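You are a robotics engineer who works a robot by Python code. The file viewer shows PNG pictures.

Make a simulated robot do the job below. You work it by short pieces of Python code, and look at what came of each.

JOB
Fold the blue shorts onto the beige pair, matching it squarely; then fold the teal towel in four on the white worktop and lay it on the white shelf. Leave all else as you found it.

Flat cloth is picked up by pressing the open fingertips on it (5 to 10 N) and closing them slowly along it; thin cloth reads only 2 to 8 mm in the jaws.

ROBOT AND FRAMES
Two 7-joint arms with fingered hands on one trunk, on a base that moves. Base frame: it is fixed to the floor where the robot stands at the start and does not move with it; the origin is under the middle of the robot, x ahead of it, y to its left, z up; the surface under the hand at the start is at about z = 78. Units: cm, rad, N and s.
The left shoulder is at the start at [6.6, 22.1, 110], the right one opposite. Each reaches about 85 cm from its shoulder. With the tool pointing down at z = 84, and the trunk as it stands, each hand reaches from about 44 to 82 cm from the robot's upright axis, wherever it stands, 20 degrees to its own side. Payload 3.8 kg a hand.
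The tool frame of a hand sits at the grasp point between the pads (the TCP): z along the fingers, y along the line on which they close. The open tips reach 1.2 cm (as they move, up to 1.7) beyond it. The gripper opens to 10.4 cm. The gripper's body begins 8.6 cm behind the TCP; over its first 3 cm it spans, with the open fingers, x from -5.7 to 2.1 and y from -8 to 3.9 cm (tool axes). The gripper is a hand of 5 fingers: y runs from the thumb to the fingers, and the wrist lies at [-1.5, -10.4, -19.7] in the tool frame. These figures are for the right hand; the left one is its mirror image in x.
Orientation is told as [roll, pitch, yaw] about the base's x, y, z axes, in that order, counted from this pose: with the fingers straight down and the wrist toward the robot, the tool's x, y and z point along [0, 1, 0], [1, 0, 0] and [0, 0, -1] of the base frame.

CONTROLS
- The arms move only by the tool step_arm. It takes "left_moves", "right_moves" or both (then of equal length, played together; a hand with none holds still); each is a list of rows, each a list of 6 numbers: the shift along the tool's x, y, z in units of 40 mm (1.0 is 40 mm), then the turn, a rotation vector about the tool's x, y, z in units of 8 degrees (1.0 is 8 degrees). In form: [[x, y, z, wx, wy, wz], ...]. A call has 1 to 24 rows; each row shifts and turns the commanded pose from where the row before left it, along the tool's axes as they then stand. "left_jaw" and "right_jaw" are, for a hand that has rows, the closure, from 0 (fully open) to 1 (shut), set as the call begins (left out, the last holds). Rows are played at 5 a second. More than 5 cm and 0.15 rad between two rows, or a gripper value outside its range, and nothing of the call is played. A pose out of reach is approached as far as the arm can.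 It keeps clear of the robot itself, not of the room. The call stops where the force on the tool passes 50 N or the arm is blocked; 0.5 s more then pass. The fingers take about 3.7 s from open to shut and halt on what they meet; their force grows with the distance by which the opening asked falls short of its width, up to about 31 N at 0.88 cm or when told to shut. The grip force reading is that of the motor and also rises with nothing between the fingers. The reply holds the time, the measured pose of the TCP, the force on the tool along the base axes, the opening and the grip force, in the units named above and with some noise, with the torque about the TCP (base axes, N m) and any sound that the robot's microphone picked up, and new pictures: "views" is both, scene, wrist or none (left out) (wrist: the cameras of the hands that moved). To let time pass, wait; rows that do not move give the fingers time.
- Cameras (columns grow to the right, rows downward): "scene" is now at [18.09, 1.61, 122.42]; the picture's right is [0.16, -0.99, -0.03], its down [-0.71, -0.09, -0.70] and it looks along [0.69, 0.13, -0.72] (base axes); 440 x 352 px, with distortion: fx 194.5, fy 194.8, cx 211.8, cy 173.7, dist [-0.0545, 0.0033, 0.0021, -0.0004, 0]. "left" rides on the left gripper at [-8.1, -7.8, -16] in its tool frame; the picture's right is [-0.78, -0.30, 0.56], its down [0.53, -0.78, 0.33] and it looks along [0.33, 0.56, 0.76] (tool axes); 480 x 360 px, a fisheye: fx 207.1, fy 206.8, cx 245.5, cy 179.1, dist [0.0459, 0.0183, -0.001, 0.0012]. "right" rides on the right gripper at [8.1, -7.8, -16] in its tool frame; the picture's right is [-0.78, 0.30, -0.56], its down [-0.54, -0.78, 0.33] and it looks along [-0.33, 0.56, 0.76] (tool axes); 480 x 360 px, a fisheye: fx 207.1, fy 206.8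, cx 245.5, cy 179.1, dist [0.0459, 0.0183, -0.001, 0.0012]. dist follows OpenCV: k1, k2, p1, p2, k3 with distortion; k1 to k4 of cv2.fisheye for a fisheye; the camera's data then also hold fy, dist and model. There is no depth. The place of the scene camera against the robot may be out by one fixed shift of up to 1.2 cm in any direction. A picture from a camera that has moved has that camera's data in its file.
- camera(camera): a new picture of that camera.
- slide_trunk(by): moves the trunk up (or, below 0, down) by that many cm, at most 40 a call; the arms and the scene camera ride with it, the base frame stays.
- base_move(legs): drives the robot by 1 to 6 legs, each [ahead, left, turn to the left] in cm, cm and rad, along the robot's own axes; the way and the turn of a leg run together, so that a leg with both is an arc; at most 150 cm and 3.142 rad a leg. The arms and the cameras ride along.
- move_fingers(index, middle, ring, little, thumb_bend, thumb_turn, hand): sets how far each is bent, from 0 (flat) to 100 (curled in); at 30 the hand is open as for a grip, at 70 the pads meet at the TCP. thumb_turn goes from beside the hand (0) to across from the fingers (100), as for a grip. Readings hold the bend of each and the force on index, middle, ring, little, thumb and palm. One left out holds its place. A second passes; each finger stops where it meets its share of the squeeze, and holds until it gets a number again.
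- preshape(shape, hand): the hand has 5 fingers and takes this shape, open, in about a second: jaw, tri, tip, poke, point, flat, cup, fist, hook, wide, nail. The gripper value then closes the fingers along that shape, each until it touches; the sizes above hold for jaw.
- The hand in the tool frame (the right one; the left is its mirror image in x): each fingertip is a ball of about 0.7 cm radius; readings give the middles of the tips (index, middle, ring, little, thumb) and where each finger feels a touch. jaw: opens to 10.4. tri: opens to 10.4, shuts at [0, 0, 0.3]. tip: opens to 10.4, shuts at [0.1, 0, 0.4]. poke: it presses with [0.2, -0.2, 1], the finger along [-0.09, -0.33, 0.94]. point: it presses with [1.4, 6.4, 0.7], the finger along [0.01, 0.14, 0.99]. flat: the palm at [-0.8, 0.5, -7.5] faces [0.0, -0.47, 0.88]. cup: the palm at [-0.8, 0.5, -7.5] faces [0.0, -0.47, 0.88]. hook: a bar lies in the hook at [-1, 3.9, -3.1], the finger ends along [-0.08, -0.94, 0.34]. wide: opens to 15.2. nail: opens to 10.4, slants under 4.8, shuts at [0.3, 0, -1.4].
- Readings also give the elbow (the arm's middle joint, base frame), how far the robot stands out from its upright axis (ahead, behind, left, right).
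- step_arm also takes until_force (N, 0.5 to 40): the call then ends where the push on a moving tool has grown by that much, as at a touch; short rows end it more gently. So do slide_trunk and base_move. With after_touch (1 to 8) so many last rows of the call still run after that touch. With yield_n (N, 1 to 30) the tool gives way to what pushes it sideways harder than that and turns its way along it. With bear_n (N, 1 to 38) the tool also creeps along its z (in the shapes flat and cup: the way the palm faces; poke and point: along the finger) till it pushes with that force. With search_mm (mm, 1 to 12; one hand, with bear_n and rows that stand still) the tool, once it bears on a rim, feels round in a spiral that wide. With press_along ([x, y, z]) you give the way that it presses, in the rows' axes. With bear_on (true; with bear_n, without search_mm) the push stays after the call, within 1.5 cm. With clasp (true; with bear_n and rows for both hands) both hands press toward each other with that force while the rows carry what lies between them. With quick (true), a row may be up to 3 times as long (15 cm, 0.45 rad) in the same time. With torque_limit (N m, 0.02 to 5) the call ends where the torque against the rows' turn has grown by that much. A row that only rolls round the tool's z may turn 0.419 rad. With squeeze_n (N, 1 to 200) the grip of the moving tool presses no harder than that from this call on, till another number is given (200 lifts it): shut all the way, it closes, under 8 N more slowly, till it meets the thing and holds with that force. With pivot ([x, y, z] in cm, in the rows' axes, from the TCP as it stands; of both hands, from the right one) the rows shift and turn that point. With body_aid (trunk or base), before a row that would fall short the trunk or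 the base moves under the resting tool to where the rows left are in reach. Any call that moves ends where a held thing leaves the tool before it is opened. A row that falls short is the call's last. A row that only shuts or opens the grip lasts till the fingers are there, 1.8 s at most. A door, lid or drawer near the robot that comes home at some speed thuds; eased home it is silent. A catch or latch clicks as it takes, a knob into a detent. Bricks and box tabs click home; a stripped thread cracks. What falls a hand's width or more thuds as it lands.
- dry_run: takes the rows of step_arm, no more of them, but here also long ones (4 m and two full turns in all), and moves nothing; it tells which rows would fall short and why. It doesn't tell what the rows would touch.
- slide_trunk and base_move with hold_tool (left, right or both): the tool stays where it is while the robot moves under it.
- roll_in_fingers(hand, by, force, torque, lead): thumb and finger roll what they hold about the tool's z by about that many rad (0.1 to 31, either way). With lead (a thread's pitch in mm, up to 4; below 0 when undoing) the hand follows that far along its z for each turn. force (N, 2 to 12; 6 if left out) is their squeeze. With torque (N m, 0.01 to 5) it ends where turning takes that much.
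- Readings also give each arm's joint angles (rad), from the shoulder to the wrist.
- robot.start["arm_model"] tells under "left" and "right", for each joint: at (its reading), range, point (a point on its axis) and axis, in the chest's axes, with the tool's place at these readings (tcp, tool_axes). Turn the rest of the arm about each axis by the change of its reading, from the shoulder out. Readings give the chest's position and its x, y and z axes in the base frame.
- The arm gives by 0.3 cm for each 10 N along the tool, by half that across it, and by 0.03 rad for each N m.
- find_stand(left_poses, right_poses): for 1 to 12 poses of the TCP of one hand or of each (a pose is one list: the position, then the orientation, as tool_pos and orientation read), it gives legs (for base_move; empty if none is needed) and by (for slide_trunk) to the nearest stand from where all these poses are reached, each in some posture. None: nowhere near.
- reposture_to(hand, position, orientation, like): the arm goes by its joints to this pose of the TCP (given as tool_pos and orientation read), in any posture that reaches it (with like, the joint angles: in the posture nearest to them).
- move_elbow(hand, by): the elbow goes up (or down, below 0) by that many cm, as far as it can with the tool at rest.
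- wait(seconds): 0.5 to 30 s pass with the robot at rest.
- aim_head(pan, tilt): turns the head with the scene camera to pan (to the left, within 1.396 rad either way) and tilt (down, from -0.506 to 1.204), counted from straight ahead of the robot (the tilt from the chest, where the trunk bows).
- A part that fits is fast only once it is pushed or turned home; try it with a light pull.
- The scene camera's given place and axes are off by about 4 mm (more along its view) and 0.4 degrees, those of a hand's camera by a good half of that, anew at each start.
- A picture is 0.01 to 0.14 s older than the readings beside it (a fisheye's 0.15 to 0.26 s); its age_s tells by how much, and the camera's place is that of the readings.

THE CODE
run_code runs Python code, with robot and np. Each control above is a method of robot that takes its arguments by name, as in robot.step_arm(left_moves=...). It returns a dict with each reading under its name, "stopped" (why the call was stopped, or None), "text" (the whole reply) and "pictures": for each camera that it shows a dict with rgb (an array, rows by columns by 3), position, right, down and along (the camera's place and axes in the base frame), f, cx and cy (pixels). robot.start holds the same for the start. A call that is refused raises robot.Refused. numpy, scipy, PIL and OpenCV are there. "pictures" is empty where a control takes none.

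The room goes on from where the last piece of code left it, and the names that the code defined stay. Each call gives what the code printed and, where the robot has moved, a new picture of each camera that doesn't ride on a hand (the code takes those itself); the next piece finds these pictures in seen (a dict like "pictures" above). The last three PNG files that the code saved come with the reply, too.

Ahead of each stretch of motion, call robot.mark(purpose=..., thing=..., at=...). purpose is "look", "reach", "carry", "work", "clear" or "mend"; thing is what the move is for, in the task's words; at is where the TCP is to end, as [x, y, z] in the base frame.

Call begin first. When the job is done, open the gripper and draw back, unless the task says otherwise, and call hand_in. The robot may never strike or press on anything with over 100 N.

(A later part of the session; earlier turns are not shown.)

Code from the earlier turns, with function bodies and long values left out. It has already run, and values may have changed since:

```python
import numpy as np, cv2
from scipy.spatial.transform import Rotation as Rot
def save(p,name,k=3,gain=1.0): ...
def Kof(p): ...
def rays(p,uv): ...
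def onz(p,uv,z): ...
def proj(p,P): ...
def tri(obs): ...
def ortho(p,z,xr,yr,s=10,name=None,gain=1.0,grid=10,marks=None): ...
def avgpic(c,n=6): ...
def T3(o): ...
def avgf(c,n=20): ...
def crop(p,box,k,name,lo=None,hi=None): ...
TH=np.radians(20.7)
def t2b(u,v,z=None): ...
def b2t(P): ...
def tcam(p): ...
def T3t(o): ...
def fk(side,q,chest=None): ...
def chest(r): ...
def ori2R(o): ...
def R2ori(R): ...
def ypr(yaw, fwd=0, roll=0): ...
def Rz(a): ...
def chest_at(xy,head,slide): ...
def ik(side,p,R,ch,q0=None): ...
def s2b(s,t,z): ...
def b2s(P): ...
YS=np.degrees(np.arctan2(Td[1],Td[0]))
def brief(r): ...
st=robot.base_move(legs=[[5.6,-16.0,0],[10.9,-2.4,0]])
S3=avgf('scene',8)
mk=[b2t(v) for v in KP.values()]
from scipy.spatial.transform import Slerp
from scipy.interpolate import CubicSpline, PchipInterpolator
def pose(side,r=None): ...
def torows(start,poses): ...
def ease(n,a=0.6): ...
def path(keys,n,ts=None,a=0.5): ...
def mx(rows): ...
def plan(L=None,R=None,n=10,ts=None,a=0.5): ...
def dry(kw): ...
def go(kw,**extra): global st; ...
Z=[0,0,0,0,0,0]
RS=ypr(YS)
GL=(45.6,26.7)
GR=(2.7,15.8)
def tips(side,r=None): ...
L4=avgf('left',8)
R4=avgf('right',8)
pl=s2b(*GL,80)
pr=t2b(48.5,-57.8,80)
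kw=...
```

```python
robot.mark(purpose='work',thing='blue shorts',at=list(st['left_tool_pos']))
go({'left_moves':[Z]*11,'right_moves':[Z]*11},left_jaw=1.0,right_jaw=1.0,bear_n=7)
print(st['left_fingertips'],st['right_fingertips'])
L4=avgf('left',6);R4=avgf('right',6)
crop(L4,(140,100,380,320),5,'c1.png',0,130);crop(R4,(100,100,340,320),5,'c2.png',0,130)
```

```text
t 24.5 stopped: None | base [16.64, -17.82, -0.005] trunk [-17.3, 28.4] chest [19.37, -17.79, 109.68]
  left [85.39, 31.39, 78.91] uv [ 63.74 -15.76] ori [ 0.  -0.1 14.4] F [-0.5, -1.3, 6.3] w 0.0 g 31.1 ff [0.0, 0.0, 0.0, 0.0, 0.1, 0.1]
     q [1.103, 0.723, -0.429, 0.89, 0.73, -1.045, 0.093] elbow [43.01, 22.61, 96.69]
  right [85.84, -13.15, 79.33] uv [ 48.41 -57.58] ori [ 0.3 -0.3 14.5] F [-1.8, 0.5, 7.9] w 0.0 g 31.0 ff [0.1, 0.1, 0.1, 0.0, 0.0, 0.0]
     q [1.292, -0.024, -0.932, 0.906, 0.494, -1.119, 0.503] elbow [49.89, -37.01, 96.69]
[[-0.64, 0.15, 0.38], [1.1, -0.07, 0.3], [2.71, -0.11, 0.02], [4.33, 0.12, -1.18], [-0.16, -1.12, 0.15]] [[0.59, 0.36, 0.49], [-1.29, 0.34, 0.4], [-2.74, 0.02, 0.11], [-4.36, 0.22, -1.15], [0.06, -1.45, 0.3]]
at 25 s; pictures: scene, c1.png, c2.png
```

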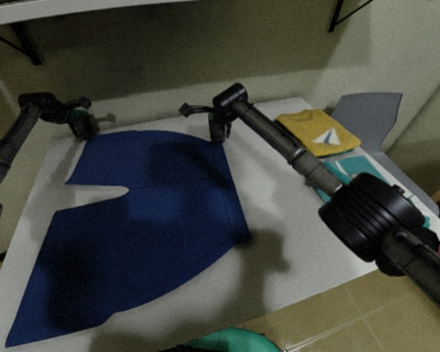

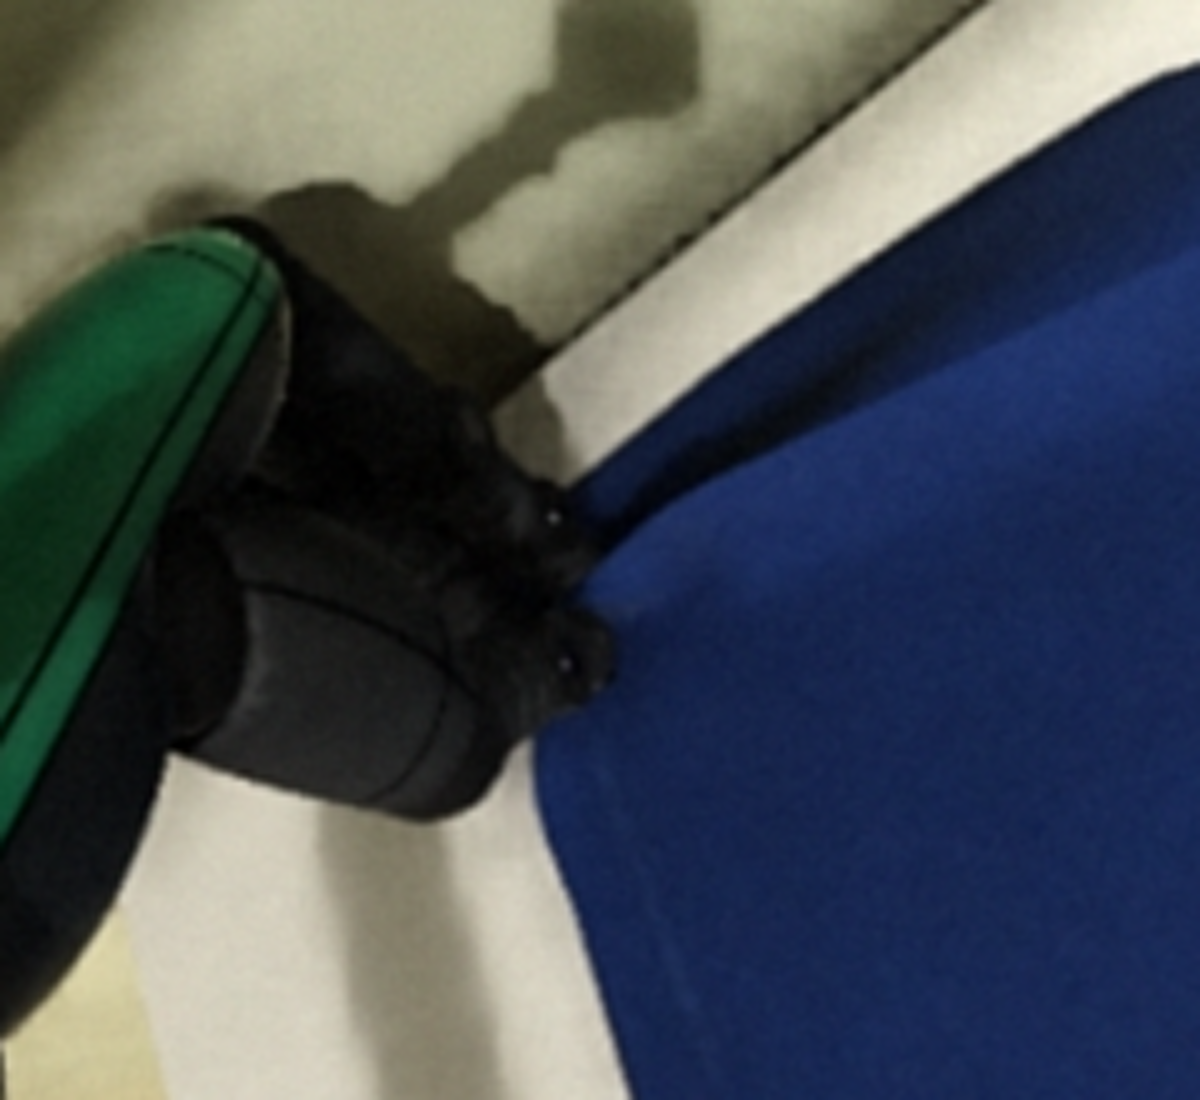

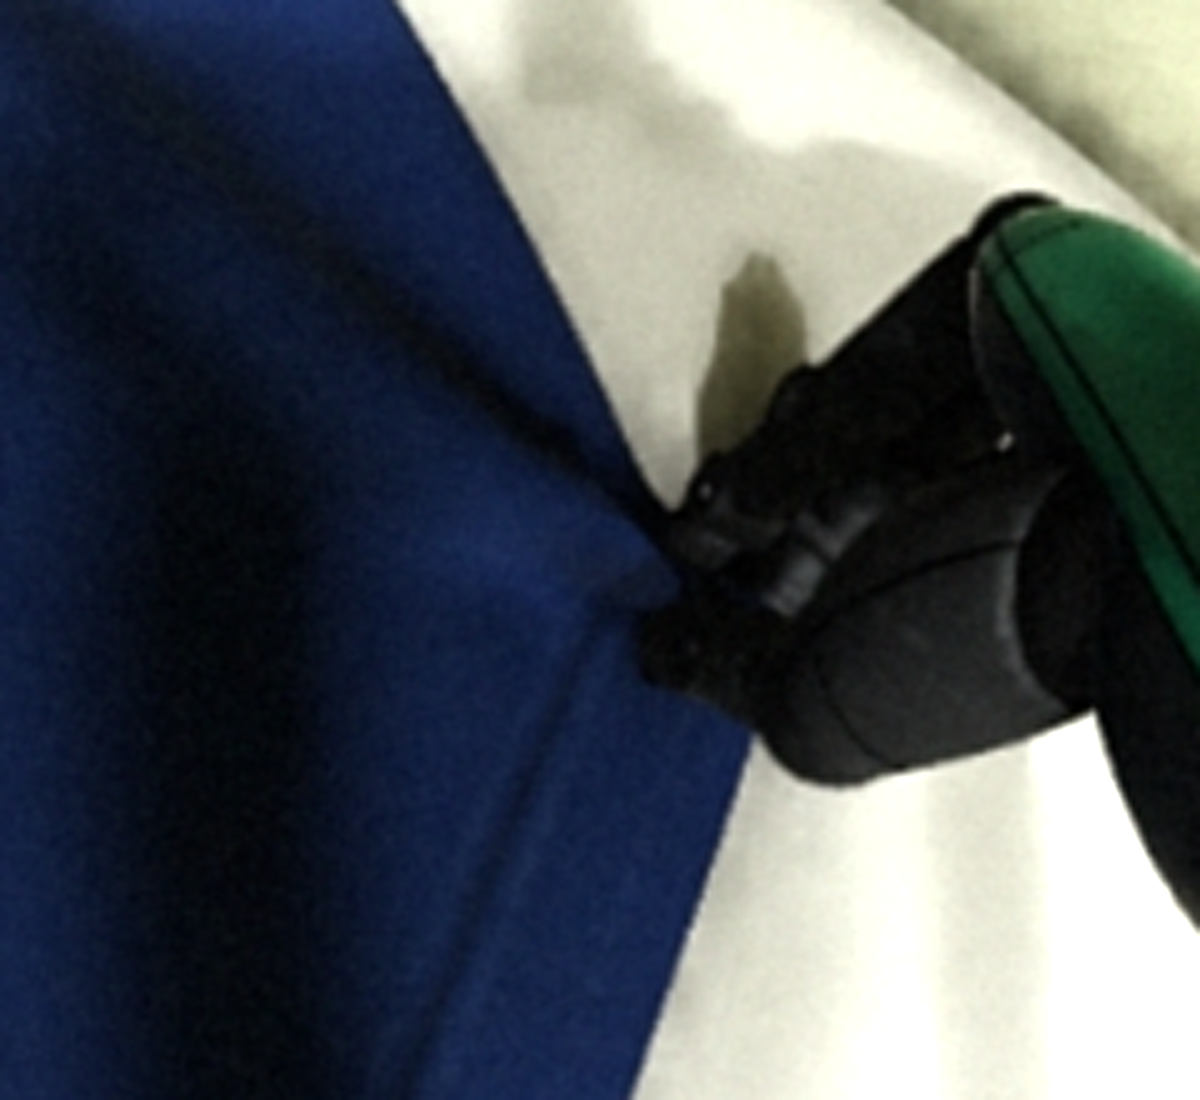

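```python
S4=avgf('scene',8)
ortho(tcam(S4),78.1,(-5,75),(-70,5),14,'c1.png',1.7,grid=5,marks=mk)
ortho(tcam(S3),78.1,(-5,75),(-70,5),14,'c2.png',1.7,grid=5,marks=mk)
def chest_t(u,v,h,sl): return chest_at(t2b(u,v),np.radians(h)+TH,sl)
ql=st['left_joint angles'];qr=st['right_joint angles']
for (u,v,h) in [(-38,-27,-21),(-36,-24,-21),(-34,-25,-15)]:
    ch=chest_t(u,v,h,-1)
    print(u,v,h)
    print('  apex',ik('left',s2b(45.6,1,100),ypr(YS,35),ch,ql),ik('right',s2b(2.2,1.5,91),ypr(YS,25),ch,qr))
    for f in [0,20]:
        print('  end',f,ik('left',s2b(45.6,-24,80),ypr(YS,f),ch,ql),ik('right',s2b(2.2,-13,80),ypr(YS,f),ch,qr))
    print('  clear',ik('left',s2b(45.6,-32,82),ypr(YS,0),ch,ql),ik('right',s2b(2.2,-21,82),ypr(YS,0),ch,qr))
```

```text
-38 -27 -21
  apex (array([ 0.71,  0.78, -0.07,  1.84,  0.34, -1.08,  0.49]), 4.352638306215982e-05) (array([ 1.31,  0.17, -0.85,  1.09,  0.38, -0.85,  0.51]), 1.2468780624326403e-05)
  end 0 (array([ 0.84,  1.73, -1.02,  2.39,  0.71, -0.95,  1.31]), 9.087323368902485e-05) (array([ 1.09,  0.36, -0.87,  1.49,  0.55, -1.29,  0.54]), 2.392264694389235e-05)
  end 20 (array([ 0.61,  1.79, -1.07,  2.48, -0.08, -0.93,  1.88]), 0.676184988564714) (array([ 0.86,  0.47, -0.84,  1.73,  0.21, -1.  ,  0.69]), 3.54743501914285e-05)
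  clear (array([ 0.69,  1.96, -0.89,  2.48,  0.96, -0.79,  1.24]), 4.133999318600111) (array([ 0.96,  0.54, -0.84,  1.88,  0.55, -1.43,  0.66]), 3.278026382898296e-05)
-36 -24 -21
  apex (array([ 0.71,  0.75, -0.11,  1.92,  0.26, -1.15,  0.56]), 4.4478197433154674e-05) (array([ 1.26,  0.27, -0.81,  1.2 ,  0.42, -0.87,  0.47]), 1.593962943979766e-05)
  end 0 (array([ 0.76,  1.65, -0.94,  2.46,  0.65, -1.07,  1.39]), 9.063812691081696e-05) (array([ 1.05,  0.46, -0.84,  1.57,  0.59, -1.29,  0.51]), 2.642260057947101e-05)
  end 20 (array([ 0.43,  1.67, -0.89,  2.48, -0.05, -1.04,  1.81]), 2.357408420930473) (array([ 0.81,  0.57, -0.79,  1.79,  0.27, -0.97,  0.66]), 3.729476915555248e-05)
  clear (array([ 0.71,  1.75, -0.82,  2.48,  0.99, -1.04,  1.24]), 5.657156877044351) (array([ 0.92,  0.65, -0.79,  1.95,  0.61, -1.41,  0.63]), 3.547698764636314e-05)
-34 -25 -15
  apex (array([ 0.8 ,  0.7 , -0.25,  1.92,  0.26, -1.15,  0.57]), 4.246290170638552e-05) (array([ 1.13,  0.46, -0.73,  1.47,  0.38, -0.98,  0.55]), 2.5470396543453945e-05)
  end 0 (array([-0.01,  0.65,  0.05,  2.46,  0.37, -1.55,  0.59]), 6.102401081777216e-05) (array([ 0.93,  0.65, -0.76,  1.78,  0.59, -1.33,  0.61]), 3.420919889024475e-05)
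  end 20 (array([-0.28,  0.37,  0.1 ,  2.48,  0.05, -1.06,  0.41]), 2.3598555038595674) (array([ 0.65,  0.72, -0.67,  1.98,  0.23, -1.02,  0.75]), 4.6344914140012746e-05)
  clear (array([-0.1 ,  1.44,  0.06,  2.48,  0.91, -1.28,  1.09]), 5.6615431764247095) (array([ 0.8 ,  0.84, -0.71,  2.13,  0.63, -1.41,  0.74]), 4.509407682682312e-05)
at 25 s; pictures: c1.png, c2.png
```

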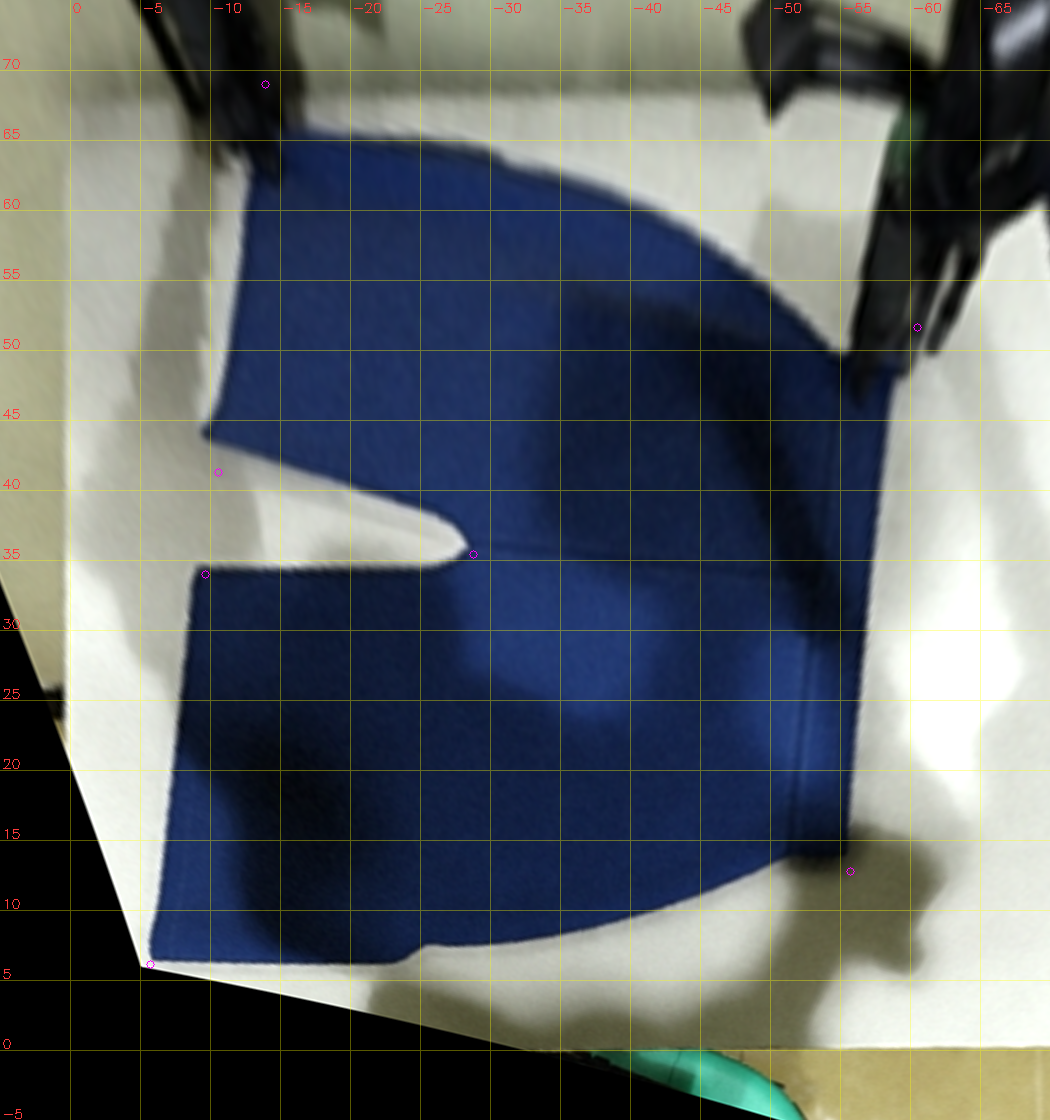

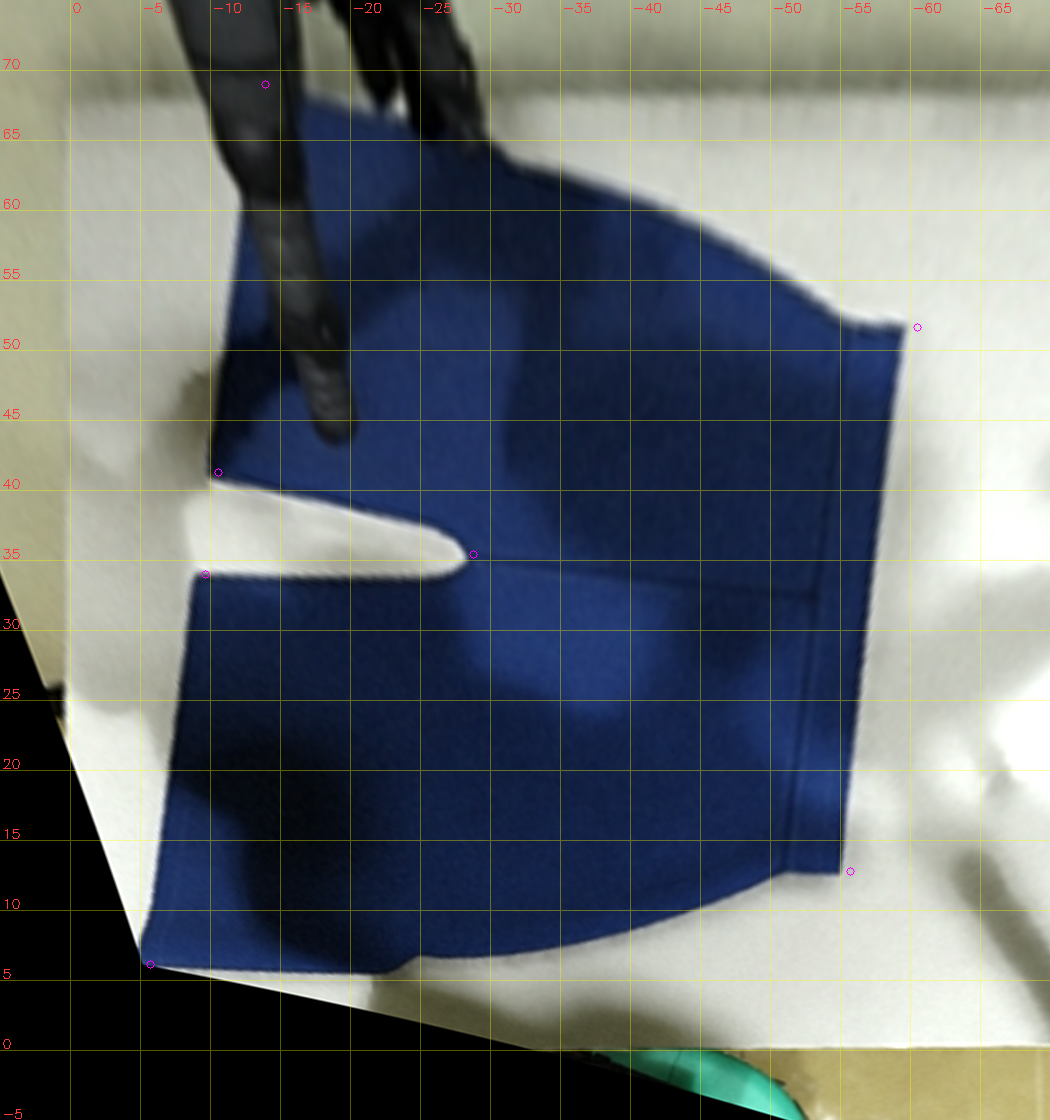

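```python
def arc(th,c,r0,r1,H,e=1.4):
    x=np.cos(th); y=np.sin(th); k=(abs(x)**e+abs(y)**e)**(-1/e)
    return c+(r0 if x>0 else r1)*x*k, H*y*k
def foldpose(side,th):
    d=np.degrees(th)
    if side=='left':
        t,h=arc(th,0.5,26.2,22.6,21.5); f=np.interp(d,[0,8,60,105,160,180],[0,3,42,42,12,10])
        return s2b(45.6,t,79.1+h),ypr(YS,f)
    t,h=arc(th,1.4,14.7,13.0,12.6); f=np.interp(d,[0,8,60,105,160,180],[0,3,25,25,12,10])
    return s2b(2.3,t,79.4+h),ypr(YS,f)
print(b2s(st['left_tool_pos']),b2s(st['right_tool_pos']))
def seq(f,ths):
    return {s+'_moves':torows(pose(s),[f(s,t) for t in ths]) for s in ['left','right']}
kw=seq(foldpose,np.radians(105*ease(16,0.4)))
dry(kw)
robot.mark(purpose='work',thing='blue shorts',at=list(foldpose('left',np.radians(105))[0]))
kw=seq(foldpose,np.radians([3,8,14,20]))
go(kw)
L4=avgf('left',4);R4=avgf('right',4)
save(L4,'c1.png',2,1.8);save(R4,'c2.png',2,1.8)
```

```text
[45.61 26.61] [ 2.34 16.03]
{'left_moves': (np.float64(3.13), np.float64(0.105)), 'right_moves': (np.float64(1.77), np.float64(0.059))}
left hand would fall short: row 13, 14, 15, 16 (row 13: joint 4 at its end (1 is at the shoulder); short by 1.9 cm and 0.0 rad; the last pose is in reach with the trunk moved by 10.0 cm; with body_aid the robot looks for a place from which the rows are in reach)
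left fingertips at the last pose, as now bent (base frame): [[55.5, 23.1, 97.8], [54.8, 24.8, 97.7], [54.2, 26.2, 97.9], [53.3, 27.6, 99.0], [54.3, 23.3, 97.1]]
right fingertips at the last pose, as now bent (base frame): [[69.2, -17.0, 90.1], [69.6, -18.8, 90.1], [69.5, -20.3, 90.3], [69.6, -21.9, 91.6], [67.7, -17.9, 89.5]]
t 26.5 stopped: None | base [16.64, -17.82, -0.005] trunk [-17.3, 28.4] chest [19.58, -17.74, 109.64]
  left [81.88, 30.51, 85.26] uv [ 60.14 -15.34] ori [  0.1 -11.8  14.3] F [0.0, -1.5, -0.5] w 0.0 g 30.5 ff [0.1, 0.1, 0.0, 0.0, 0.1, 0.1]
     q [0.777, 0.955, -0.276, 1.436, 0.724, -1.019, 0.344] elbow [35.51, 27.7, 95.62]
  right [84.0, -13.84, 82.89] uv [ 46.45 -57.57] ori [ 0.  -7.6 14.2] F [0.3, 1.4, -0.6] w 0.0 g 31.2 ff [0.0, 0.1, 0.0, 0.0, 0.1, 0.0]
     q [1.206, 0.12, -0.935, 1.267, 0.393, -1.189, 0.627] elbow [48.79, -41.21, 94.4]
at 27 s; pictures: scene, c1.png, c2.png
```

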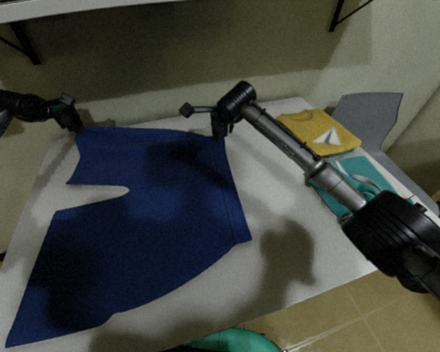

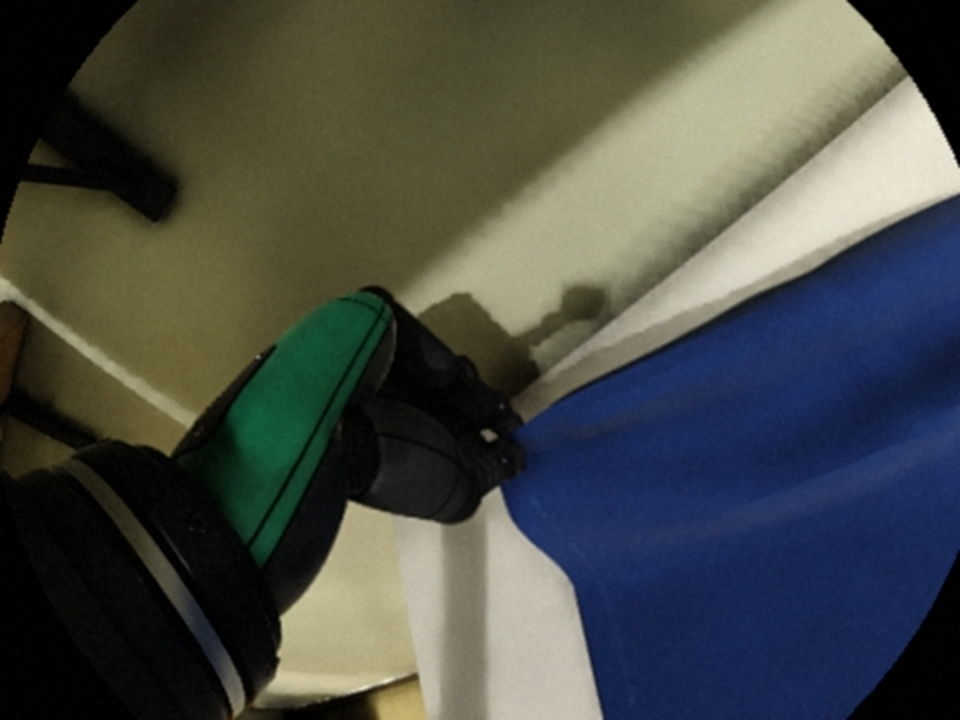

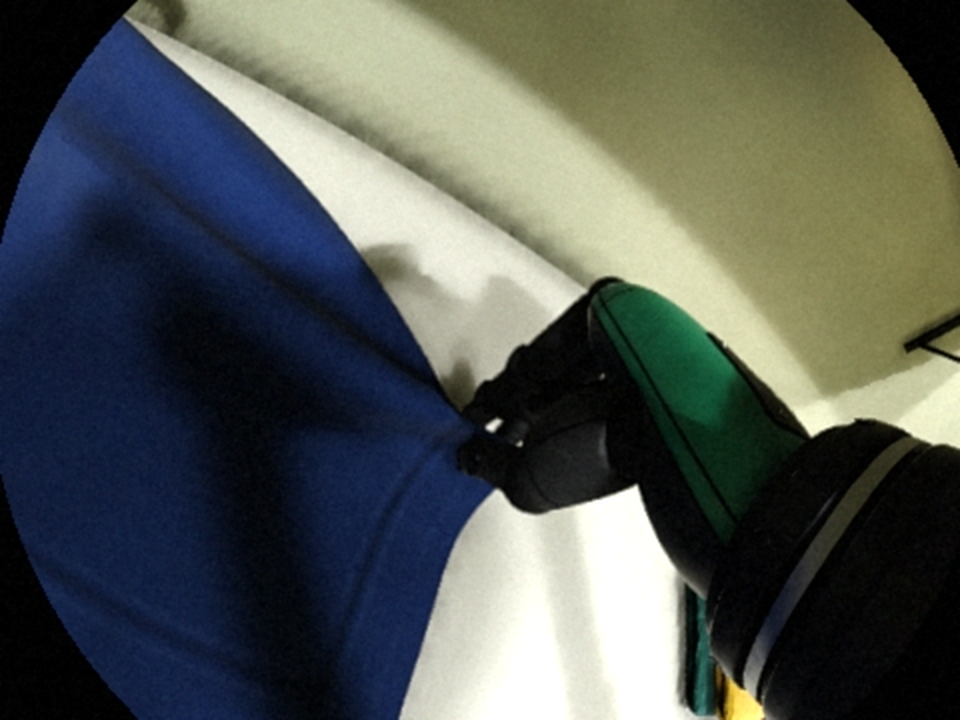

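```python
def foldpose(side,th):
    d=np.degrees(th)
    if side=='left':
        t,h=arc(th,0.5,26.2,22.6,21.5); f=np.interp(d,[0,8,60,105,160,180],[0,3,42,38,12,10])
        return s2b(45.6,t,79.1+h),ypr(YS,f)
    t,h=arc(th,1.4,14.7,13.0,12.6); f=np.interp(d,[0,20,75,105,160,180],[0,7.6,38,36,12,10])
    return s2b(np.interp(d,[20,60],[2.3,2.5]),t,79.4+h),ypr(YS,f)
ql=st['left_joint angles'];qr=st['right_joint angles']
for (u,v,h) in [(-42,-27,-18),(-43,-28,-15)]:
    ch=chest_t(u,v,h,-1)
    for d in [78,180]:
        print(u,v,h,d,ik('left',*foldpose('left',np.radians(d)),ch,ql),ik('right',*foldpose('right',np.radians(d)),ch,qr))
    print('  clear',ik('left',s2b(45.6,-31,82),ypr(YS,0),ch,ql))
kw=seq(foldpose,np.radians(20+58*ease(10,0.4)))
r=dry(kw)
if r['text'].startswith('every'):
    go(kw)
    L4=avgf('left',4);R4=avgf('right',4);S4=avgf('scene',4)
    save(L4,'c1.png',2,1.8);save(R4,'c2.png',2,1.8);save(S4,'c3.png',3,1.6)
```

```text
-42 -27 -18 78 (array([ 1.01,  0.67, -0.33,  1.41,  0.26, -0.77,  0.48]), 2.5436886922343692e-05) (array([ 1.36,  0.09, -0.87,  0.78,  0.16, -0.47,  0.68]), 3.978784314449668e-05)
-42 -27 -18 180 (array([-0.  ,  0.82,  0.08,  2.23,  0.38, -1.2 ,  0.66]), 4.488920020043195e-05) (array([ 1.07,  0.37, -0.88,  1.41,  0.42, -1.07,  0.59]), 1.08249896454931e-05)
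  clear (array([ 0.68,  1.78, -0.82,  2.48,  0.75, -0.95,  1.33]), 7.761141815974144e-05)
-43 -28 -15 78 (array([ 1.09,  0.59, -0.38,  1.29,  0.28, -0.72,  0.43]), 2.5179576207941364e-05) (array([ 1.34,  0.14, -0.85,  0.81,  0.13, -0.49,  0.71]), 3.691439772261309e-05)
-43 -28 -15 180 (array([ 0.14,  0.92, -0.07,  2.15,  0.43, -1.15,  0.71]), 4.210002985234459e-05) (array([ 1.06,  0.41, -0.86,  1.42,  0.41, -1.08,  0.62]), 1.1833831790014838e-05)
  clear (array([-0.04,  0.82,  0.2 ,  2.41,  0.58, -1.48,  0.61]), 4.7776066820023755e-05)
{'left_moves': (np.float64(2.6), np.float64(0.092)), 'right_moves': (np.float64(1.48), np.float64(0.068))}
every row is in reach
left fingertips at the last pose, as now bent (base frame): [[65.8, 25.7, 98.9], [65.0, 27.4, 98.6], [64.4, 28.8, 98.9], [63.5, 30.2, 100.0], [64.6, 25.9, 98.2]]
right fingertips at the last pose, as now bent (base frame): [[75.0, -15.1, 90.9], [75.2, -17.0, 90.9], [75.2, -18.5, 90.9], [75.0, -20.2, 92.1], [73.6, -16.0, 90.0]]
t 29.3 stopped: None | base [16.64, -17.82, -0.005] trunk [-17.3, 28.4] chest [19.61, -17.73, 109.61]
  left [65.07, 26.26, 98.98] uv [ 42.91 -13.37] ori [  0.2 -40.5  14. ] F [0.3, -2.4, -0.7] w 0.0 g 31.2 ff [0.0, 0.0, 0.0, 0.0, 0.0, 0.0]
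     q [-0.344, 0.813, 0.815, 2.412, 0.539, -0.876, 0.567] elbow [15.71, 27.12, 91.99]
  right [74.44, -15.87, 91.0] uv [ 36.79 -56.09] ori [ -0.2 -37.9  14.7] F [0.1, 1.0, -0.7] w 0.0 g 30.8 ff [0.0, 0.0, 0.1, 0.1, 0.1, 0.0]
     q [0.906, 0.45, -0.972, 2.056, -0.147, -1.152, 0.96] elbow [42.1, -50.48, 88.9]
at 30 s; pictures: scene, c1.png, c2.png, c3.png
```

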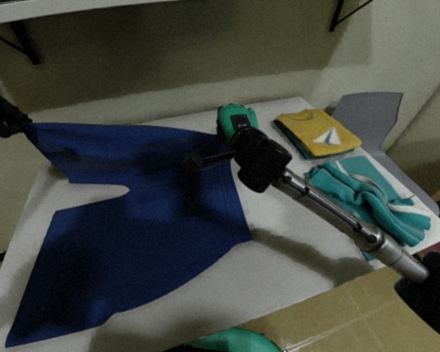

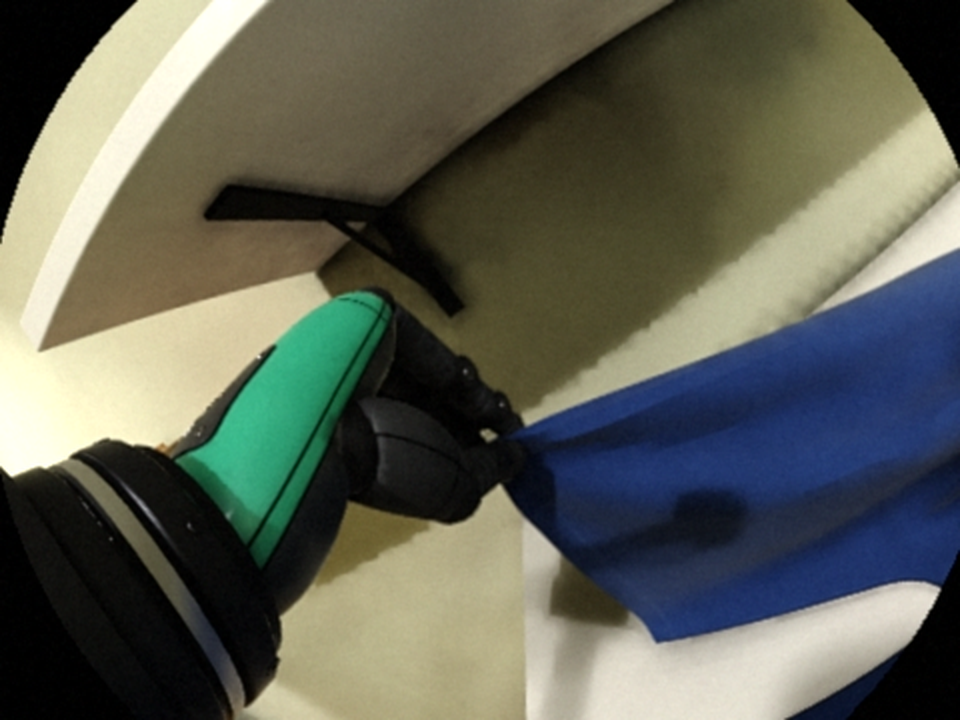

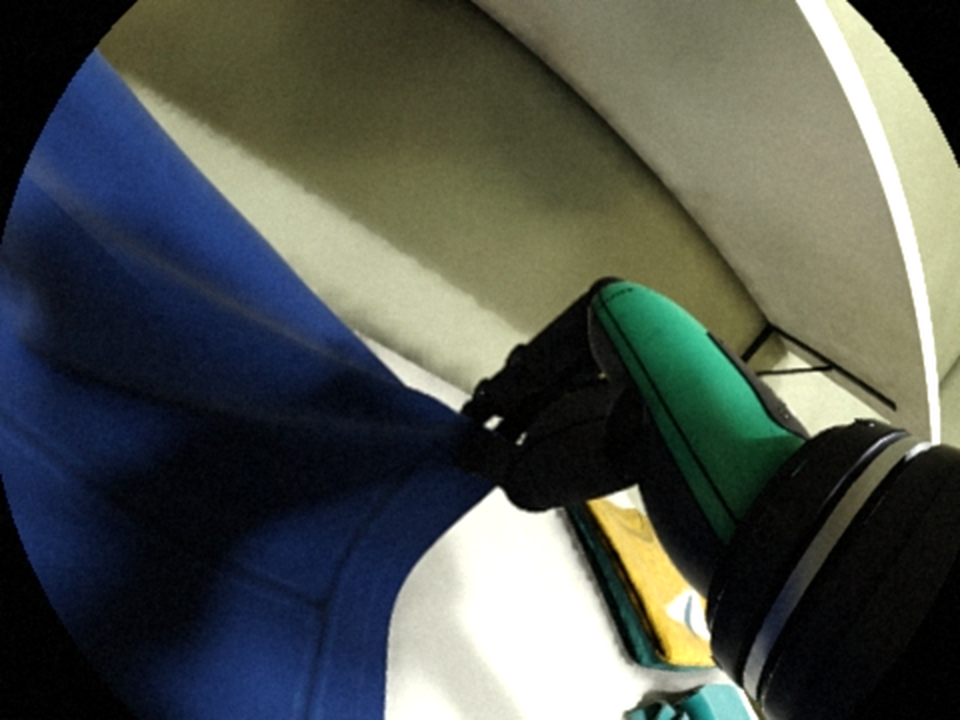

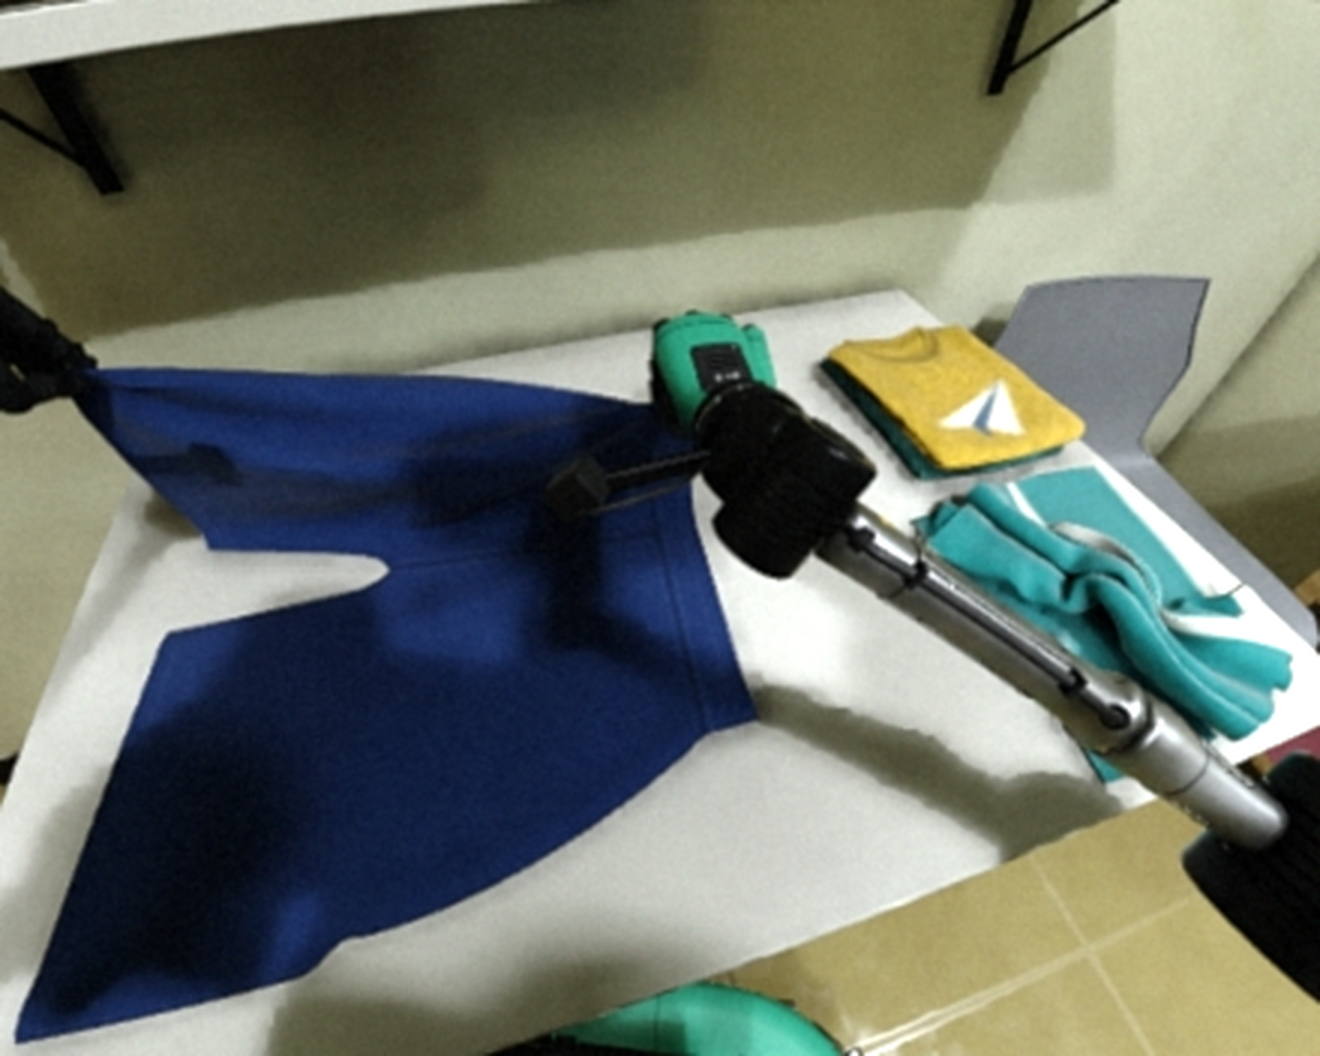

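```python
def leg_to(u,v,h,frm=None):
    x,y,a=frm if frm is not None else st['robot x, y, heading']
    g=t2b(u,v); da=np.radians(h)+TH-a
    d=Rz(-a)[:2,:2]@(g-np.array([x,y]))
    if abs(da)>1e-4:
        Vm=np.array([[np.sin(da),-(1-np.cos(da))],[1-np.cos(da),np.sin(da)]])/da; d=np.linalg.solve(Vm,d)
    return [float(d[0]),float(d[1]),float(da)]
def standt():
    x,y,a=st['robot x, y, heading']; return np.r_[b2t(np.array([x,y])),np.degrees(a-TH)]
lg=leg_to(-42.5,-28,-15); print(lg)
robot.mark(purpose='work',thing='blue shorts',at=list(st['left_tool_pos']))
st=robot.base_move(legs=[lg],hold_tool='both'); brief(st); print(standt())
kw=seq(foldpose,np.radians(78+82*ease(14,0.4)))
r=dry(kw)
```

```text
[-26.272007140827885, 1.4472717046977877, 0.10448376736367682]
t 35.7 stopped: None | base [-8.64, -17.48, 0.09] trunk [-17.3, 28.3] chest [-5.84, -17.06, 109.71]
  left [66.35, 25.87, 98.95] uv [ 43.97 -14.19] ori [  0.4 -40.3  13.7] F [0.5, -2.5, -0.7] w 0.0 g 31.1 ff [0.0, 0.0, 0.1, 0.1, 0.1, 0.1]
     q [1.138, 0.682, -0.52, 1.318, 0.3, -0.712, 0.56] elbow [14.68, 24.4, 96.81]
  right [75.4, -16.33, 90.99] uv [ 37.52 -56.86] ori [  0.  -38.1  13.9] F [-0.1, 0.8, -0.8] w 0.0 g 31.4 ff [0.0, 0.0, 0.1, 0.0, 0.1, 0.0]
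     q [1.347, 0.176, -0.904, 0.864, 0.129, -0.508, 0.764] elbow [27.41, -39.1, 98.3]
[-41.5  -28.23 -15.54]
{'left_moves': (np.float64(2.9), np.float64(0.059)), 'right_moves': (np.float64(1.91), np.float64(0.055))}
every row is in reach
left fingertips at the last pose, as now bent (base frame): [[41.9, 19.5, 85.5], [40.9, 21.2, 85.5], [40.6, 22.7, 85.8], [40.2, 24.3, 87.0], [40.5, 19.7, 85.4]]
right fingertips at the last pose, as now bent (base frame): [[61.2, -18.5, 83.0], [61.6, -20.4, 82.9], [61.5, -22.0, 83.3], [61.8, -23.5, 84.6], [59.7, -19.5, 82.8]]
at 36 s; pictures: scene
```

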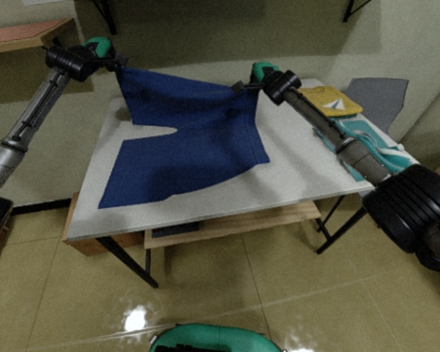

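```python
robot.mark(purpose='work',thing='blue shorts',at=list(foldpose('left',np.pi)[0]))
go(kw)
L4=avgf('left',4);R4=avgf('right',4);S4=avgf('scene',6)
save(L4,'c1.png',2,1.8);save(R4,'c2.png',2,1.8);crop(S4,(70,60,330,250),5,'c3.png',0,130)
```

```text
t 39.0 stopped: None | base [-8.64, -17.48, 0.09] trunk [-17.3, 28.3] chest [-5.94, -17.08, 109.76]
  left [41.33, 20.13, 85.83] uv [ 18.54 -10.71] ori [ -0.3 -12.   14.6] F [0.5, -1.2, -0.4] w 0.0 g 30.9 ff [0.0, 0.0, 0.0, 0.1, 0.0, 0.1]
     q [0.374, 1.241, -0.236, 2.176, 0.616, -1.127, 0.923] elbow [-2.1, 32.99, 99.38]
  right [60.75, -19.43, 83.42] uv [ 22.72 -54.59] ori [  0.2 -11.9  14.3] F [0.0, 0.8, -0.4] w 0.0 g 30.6 ff [0.0, 0.1, 0.0, 0.0, 0.0, 0.1]
     q [1.157, 0.447, -0.918, 1.464, 0.469, -1.103, 0.661] elbow [24.1, -47.0, 94.49]
at 39 s; pictures: scene, c1.png, c2.png, c3.png
```

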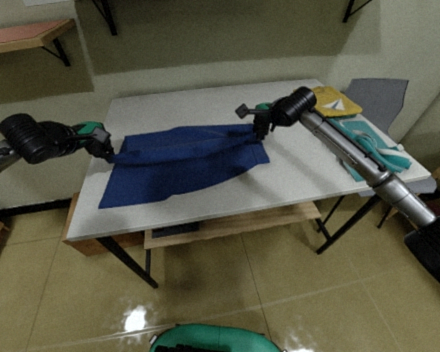

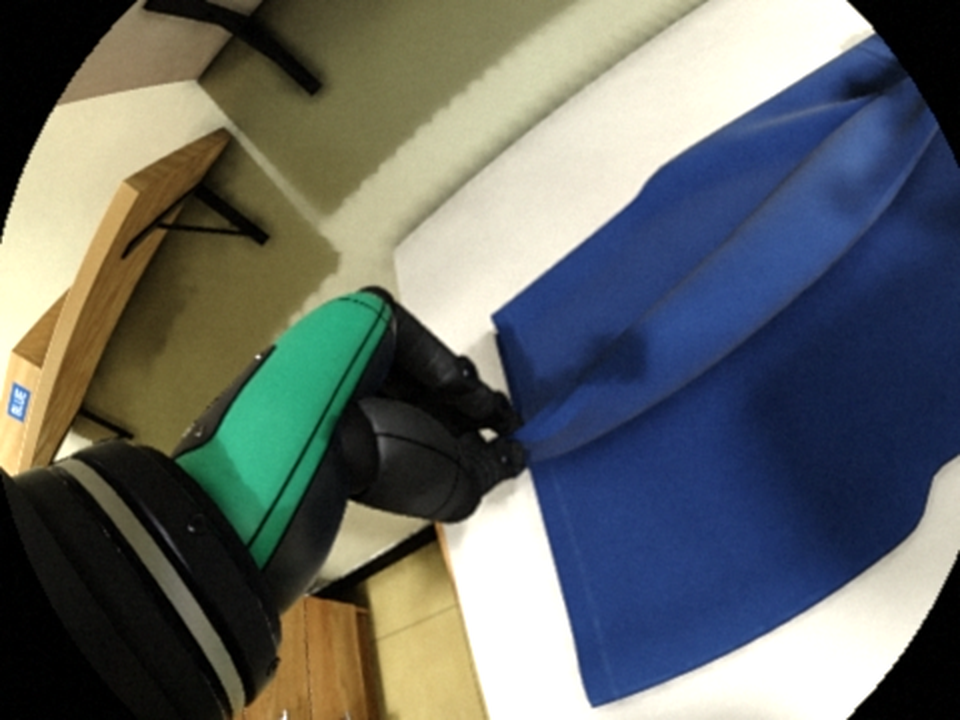

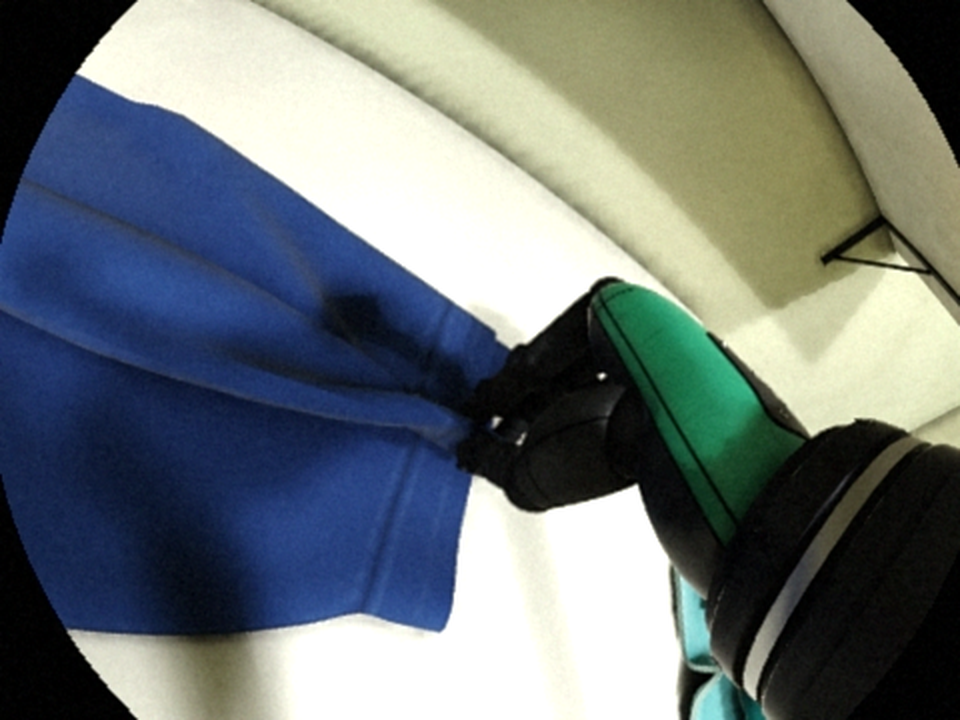

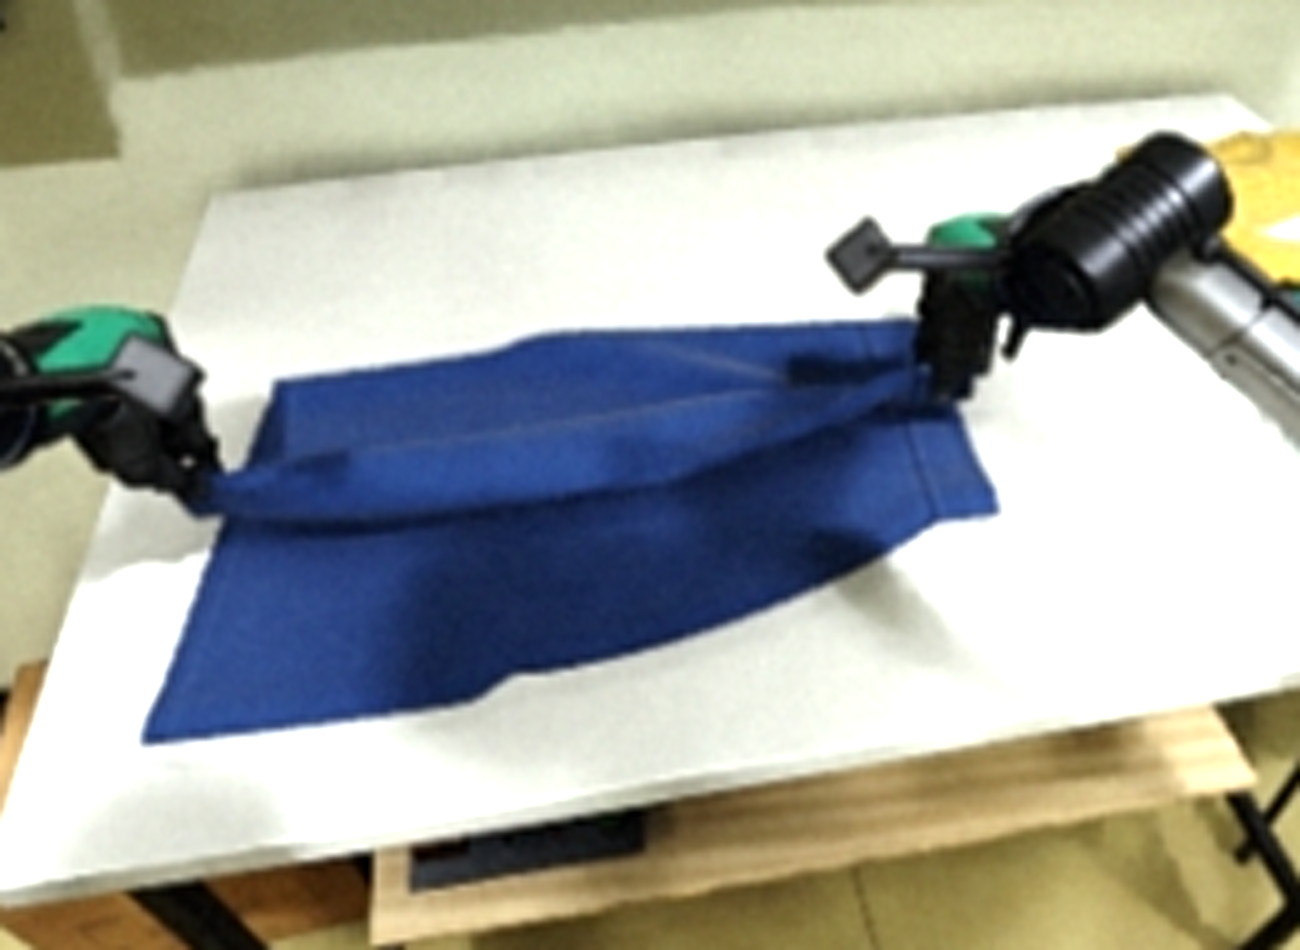

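```python
ortho(tcam(L4),78.3,(0,50),(-65,5),18,'c1.png',2.2,grid=5,marks=mk)
ortho(tcam(R4),78.3,(0,50),(-65,5),18,'c2.png',2.2,grid=5,marks=mk)
ortho(tcam(S4),78.3,(-5,50),(-65,5),18,'c3.png',2.0,grid=5,marks=mk)
```

```text
at 39 s; pictures: c1.png, c2.png, c3.png
```

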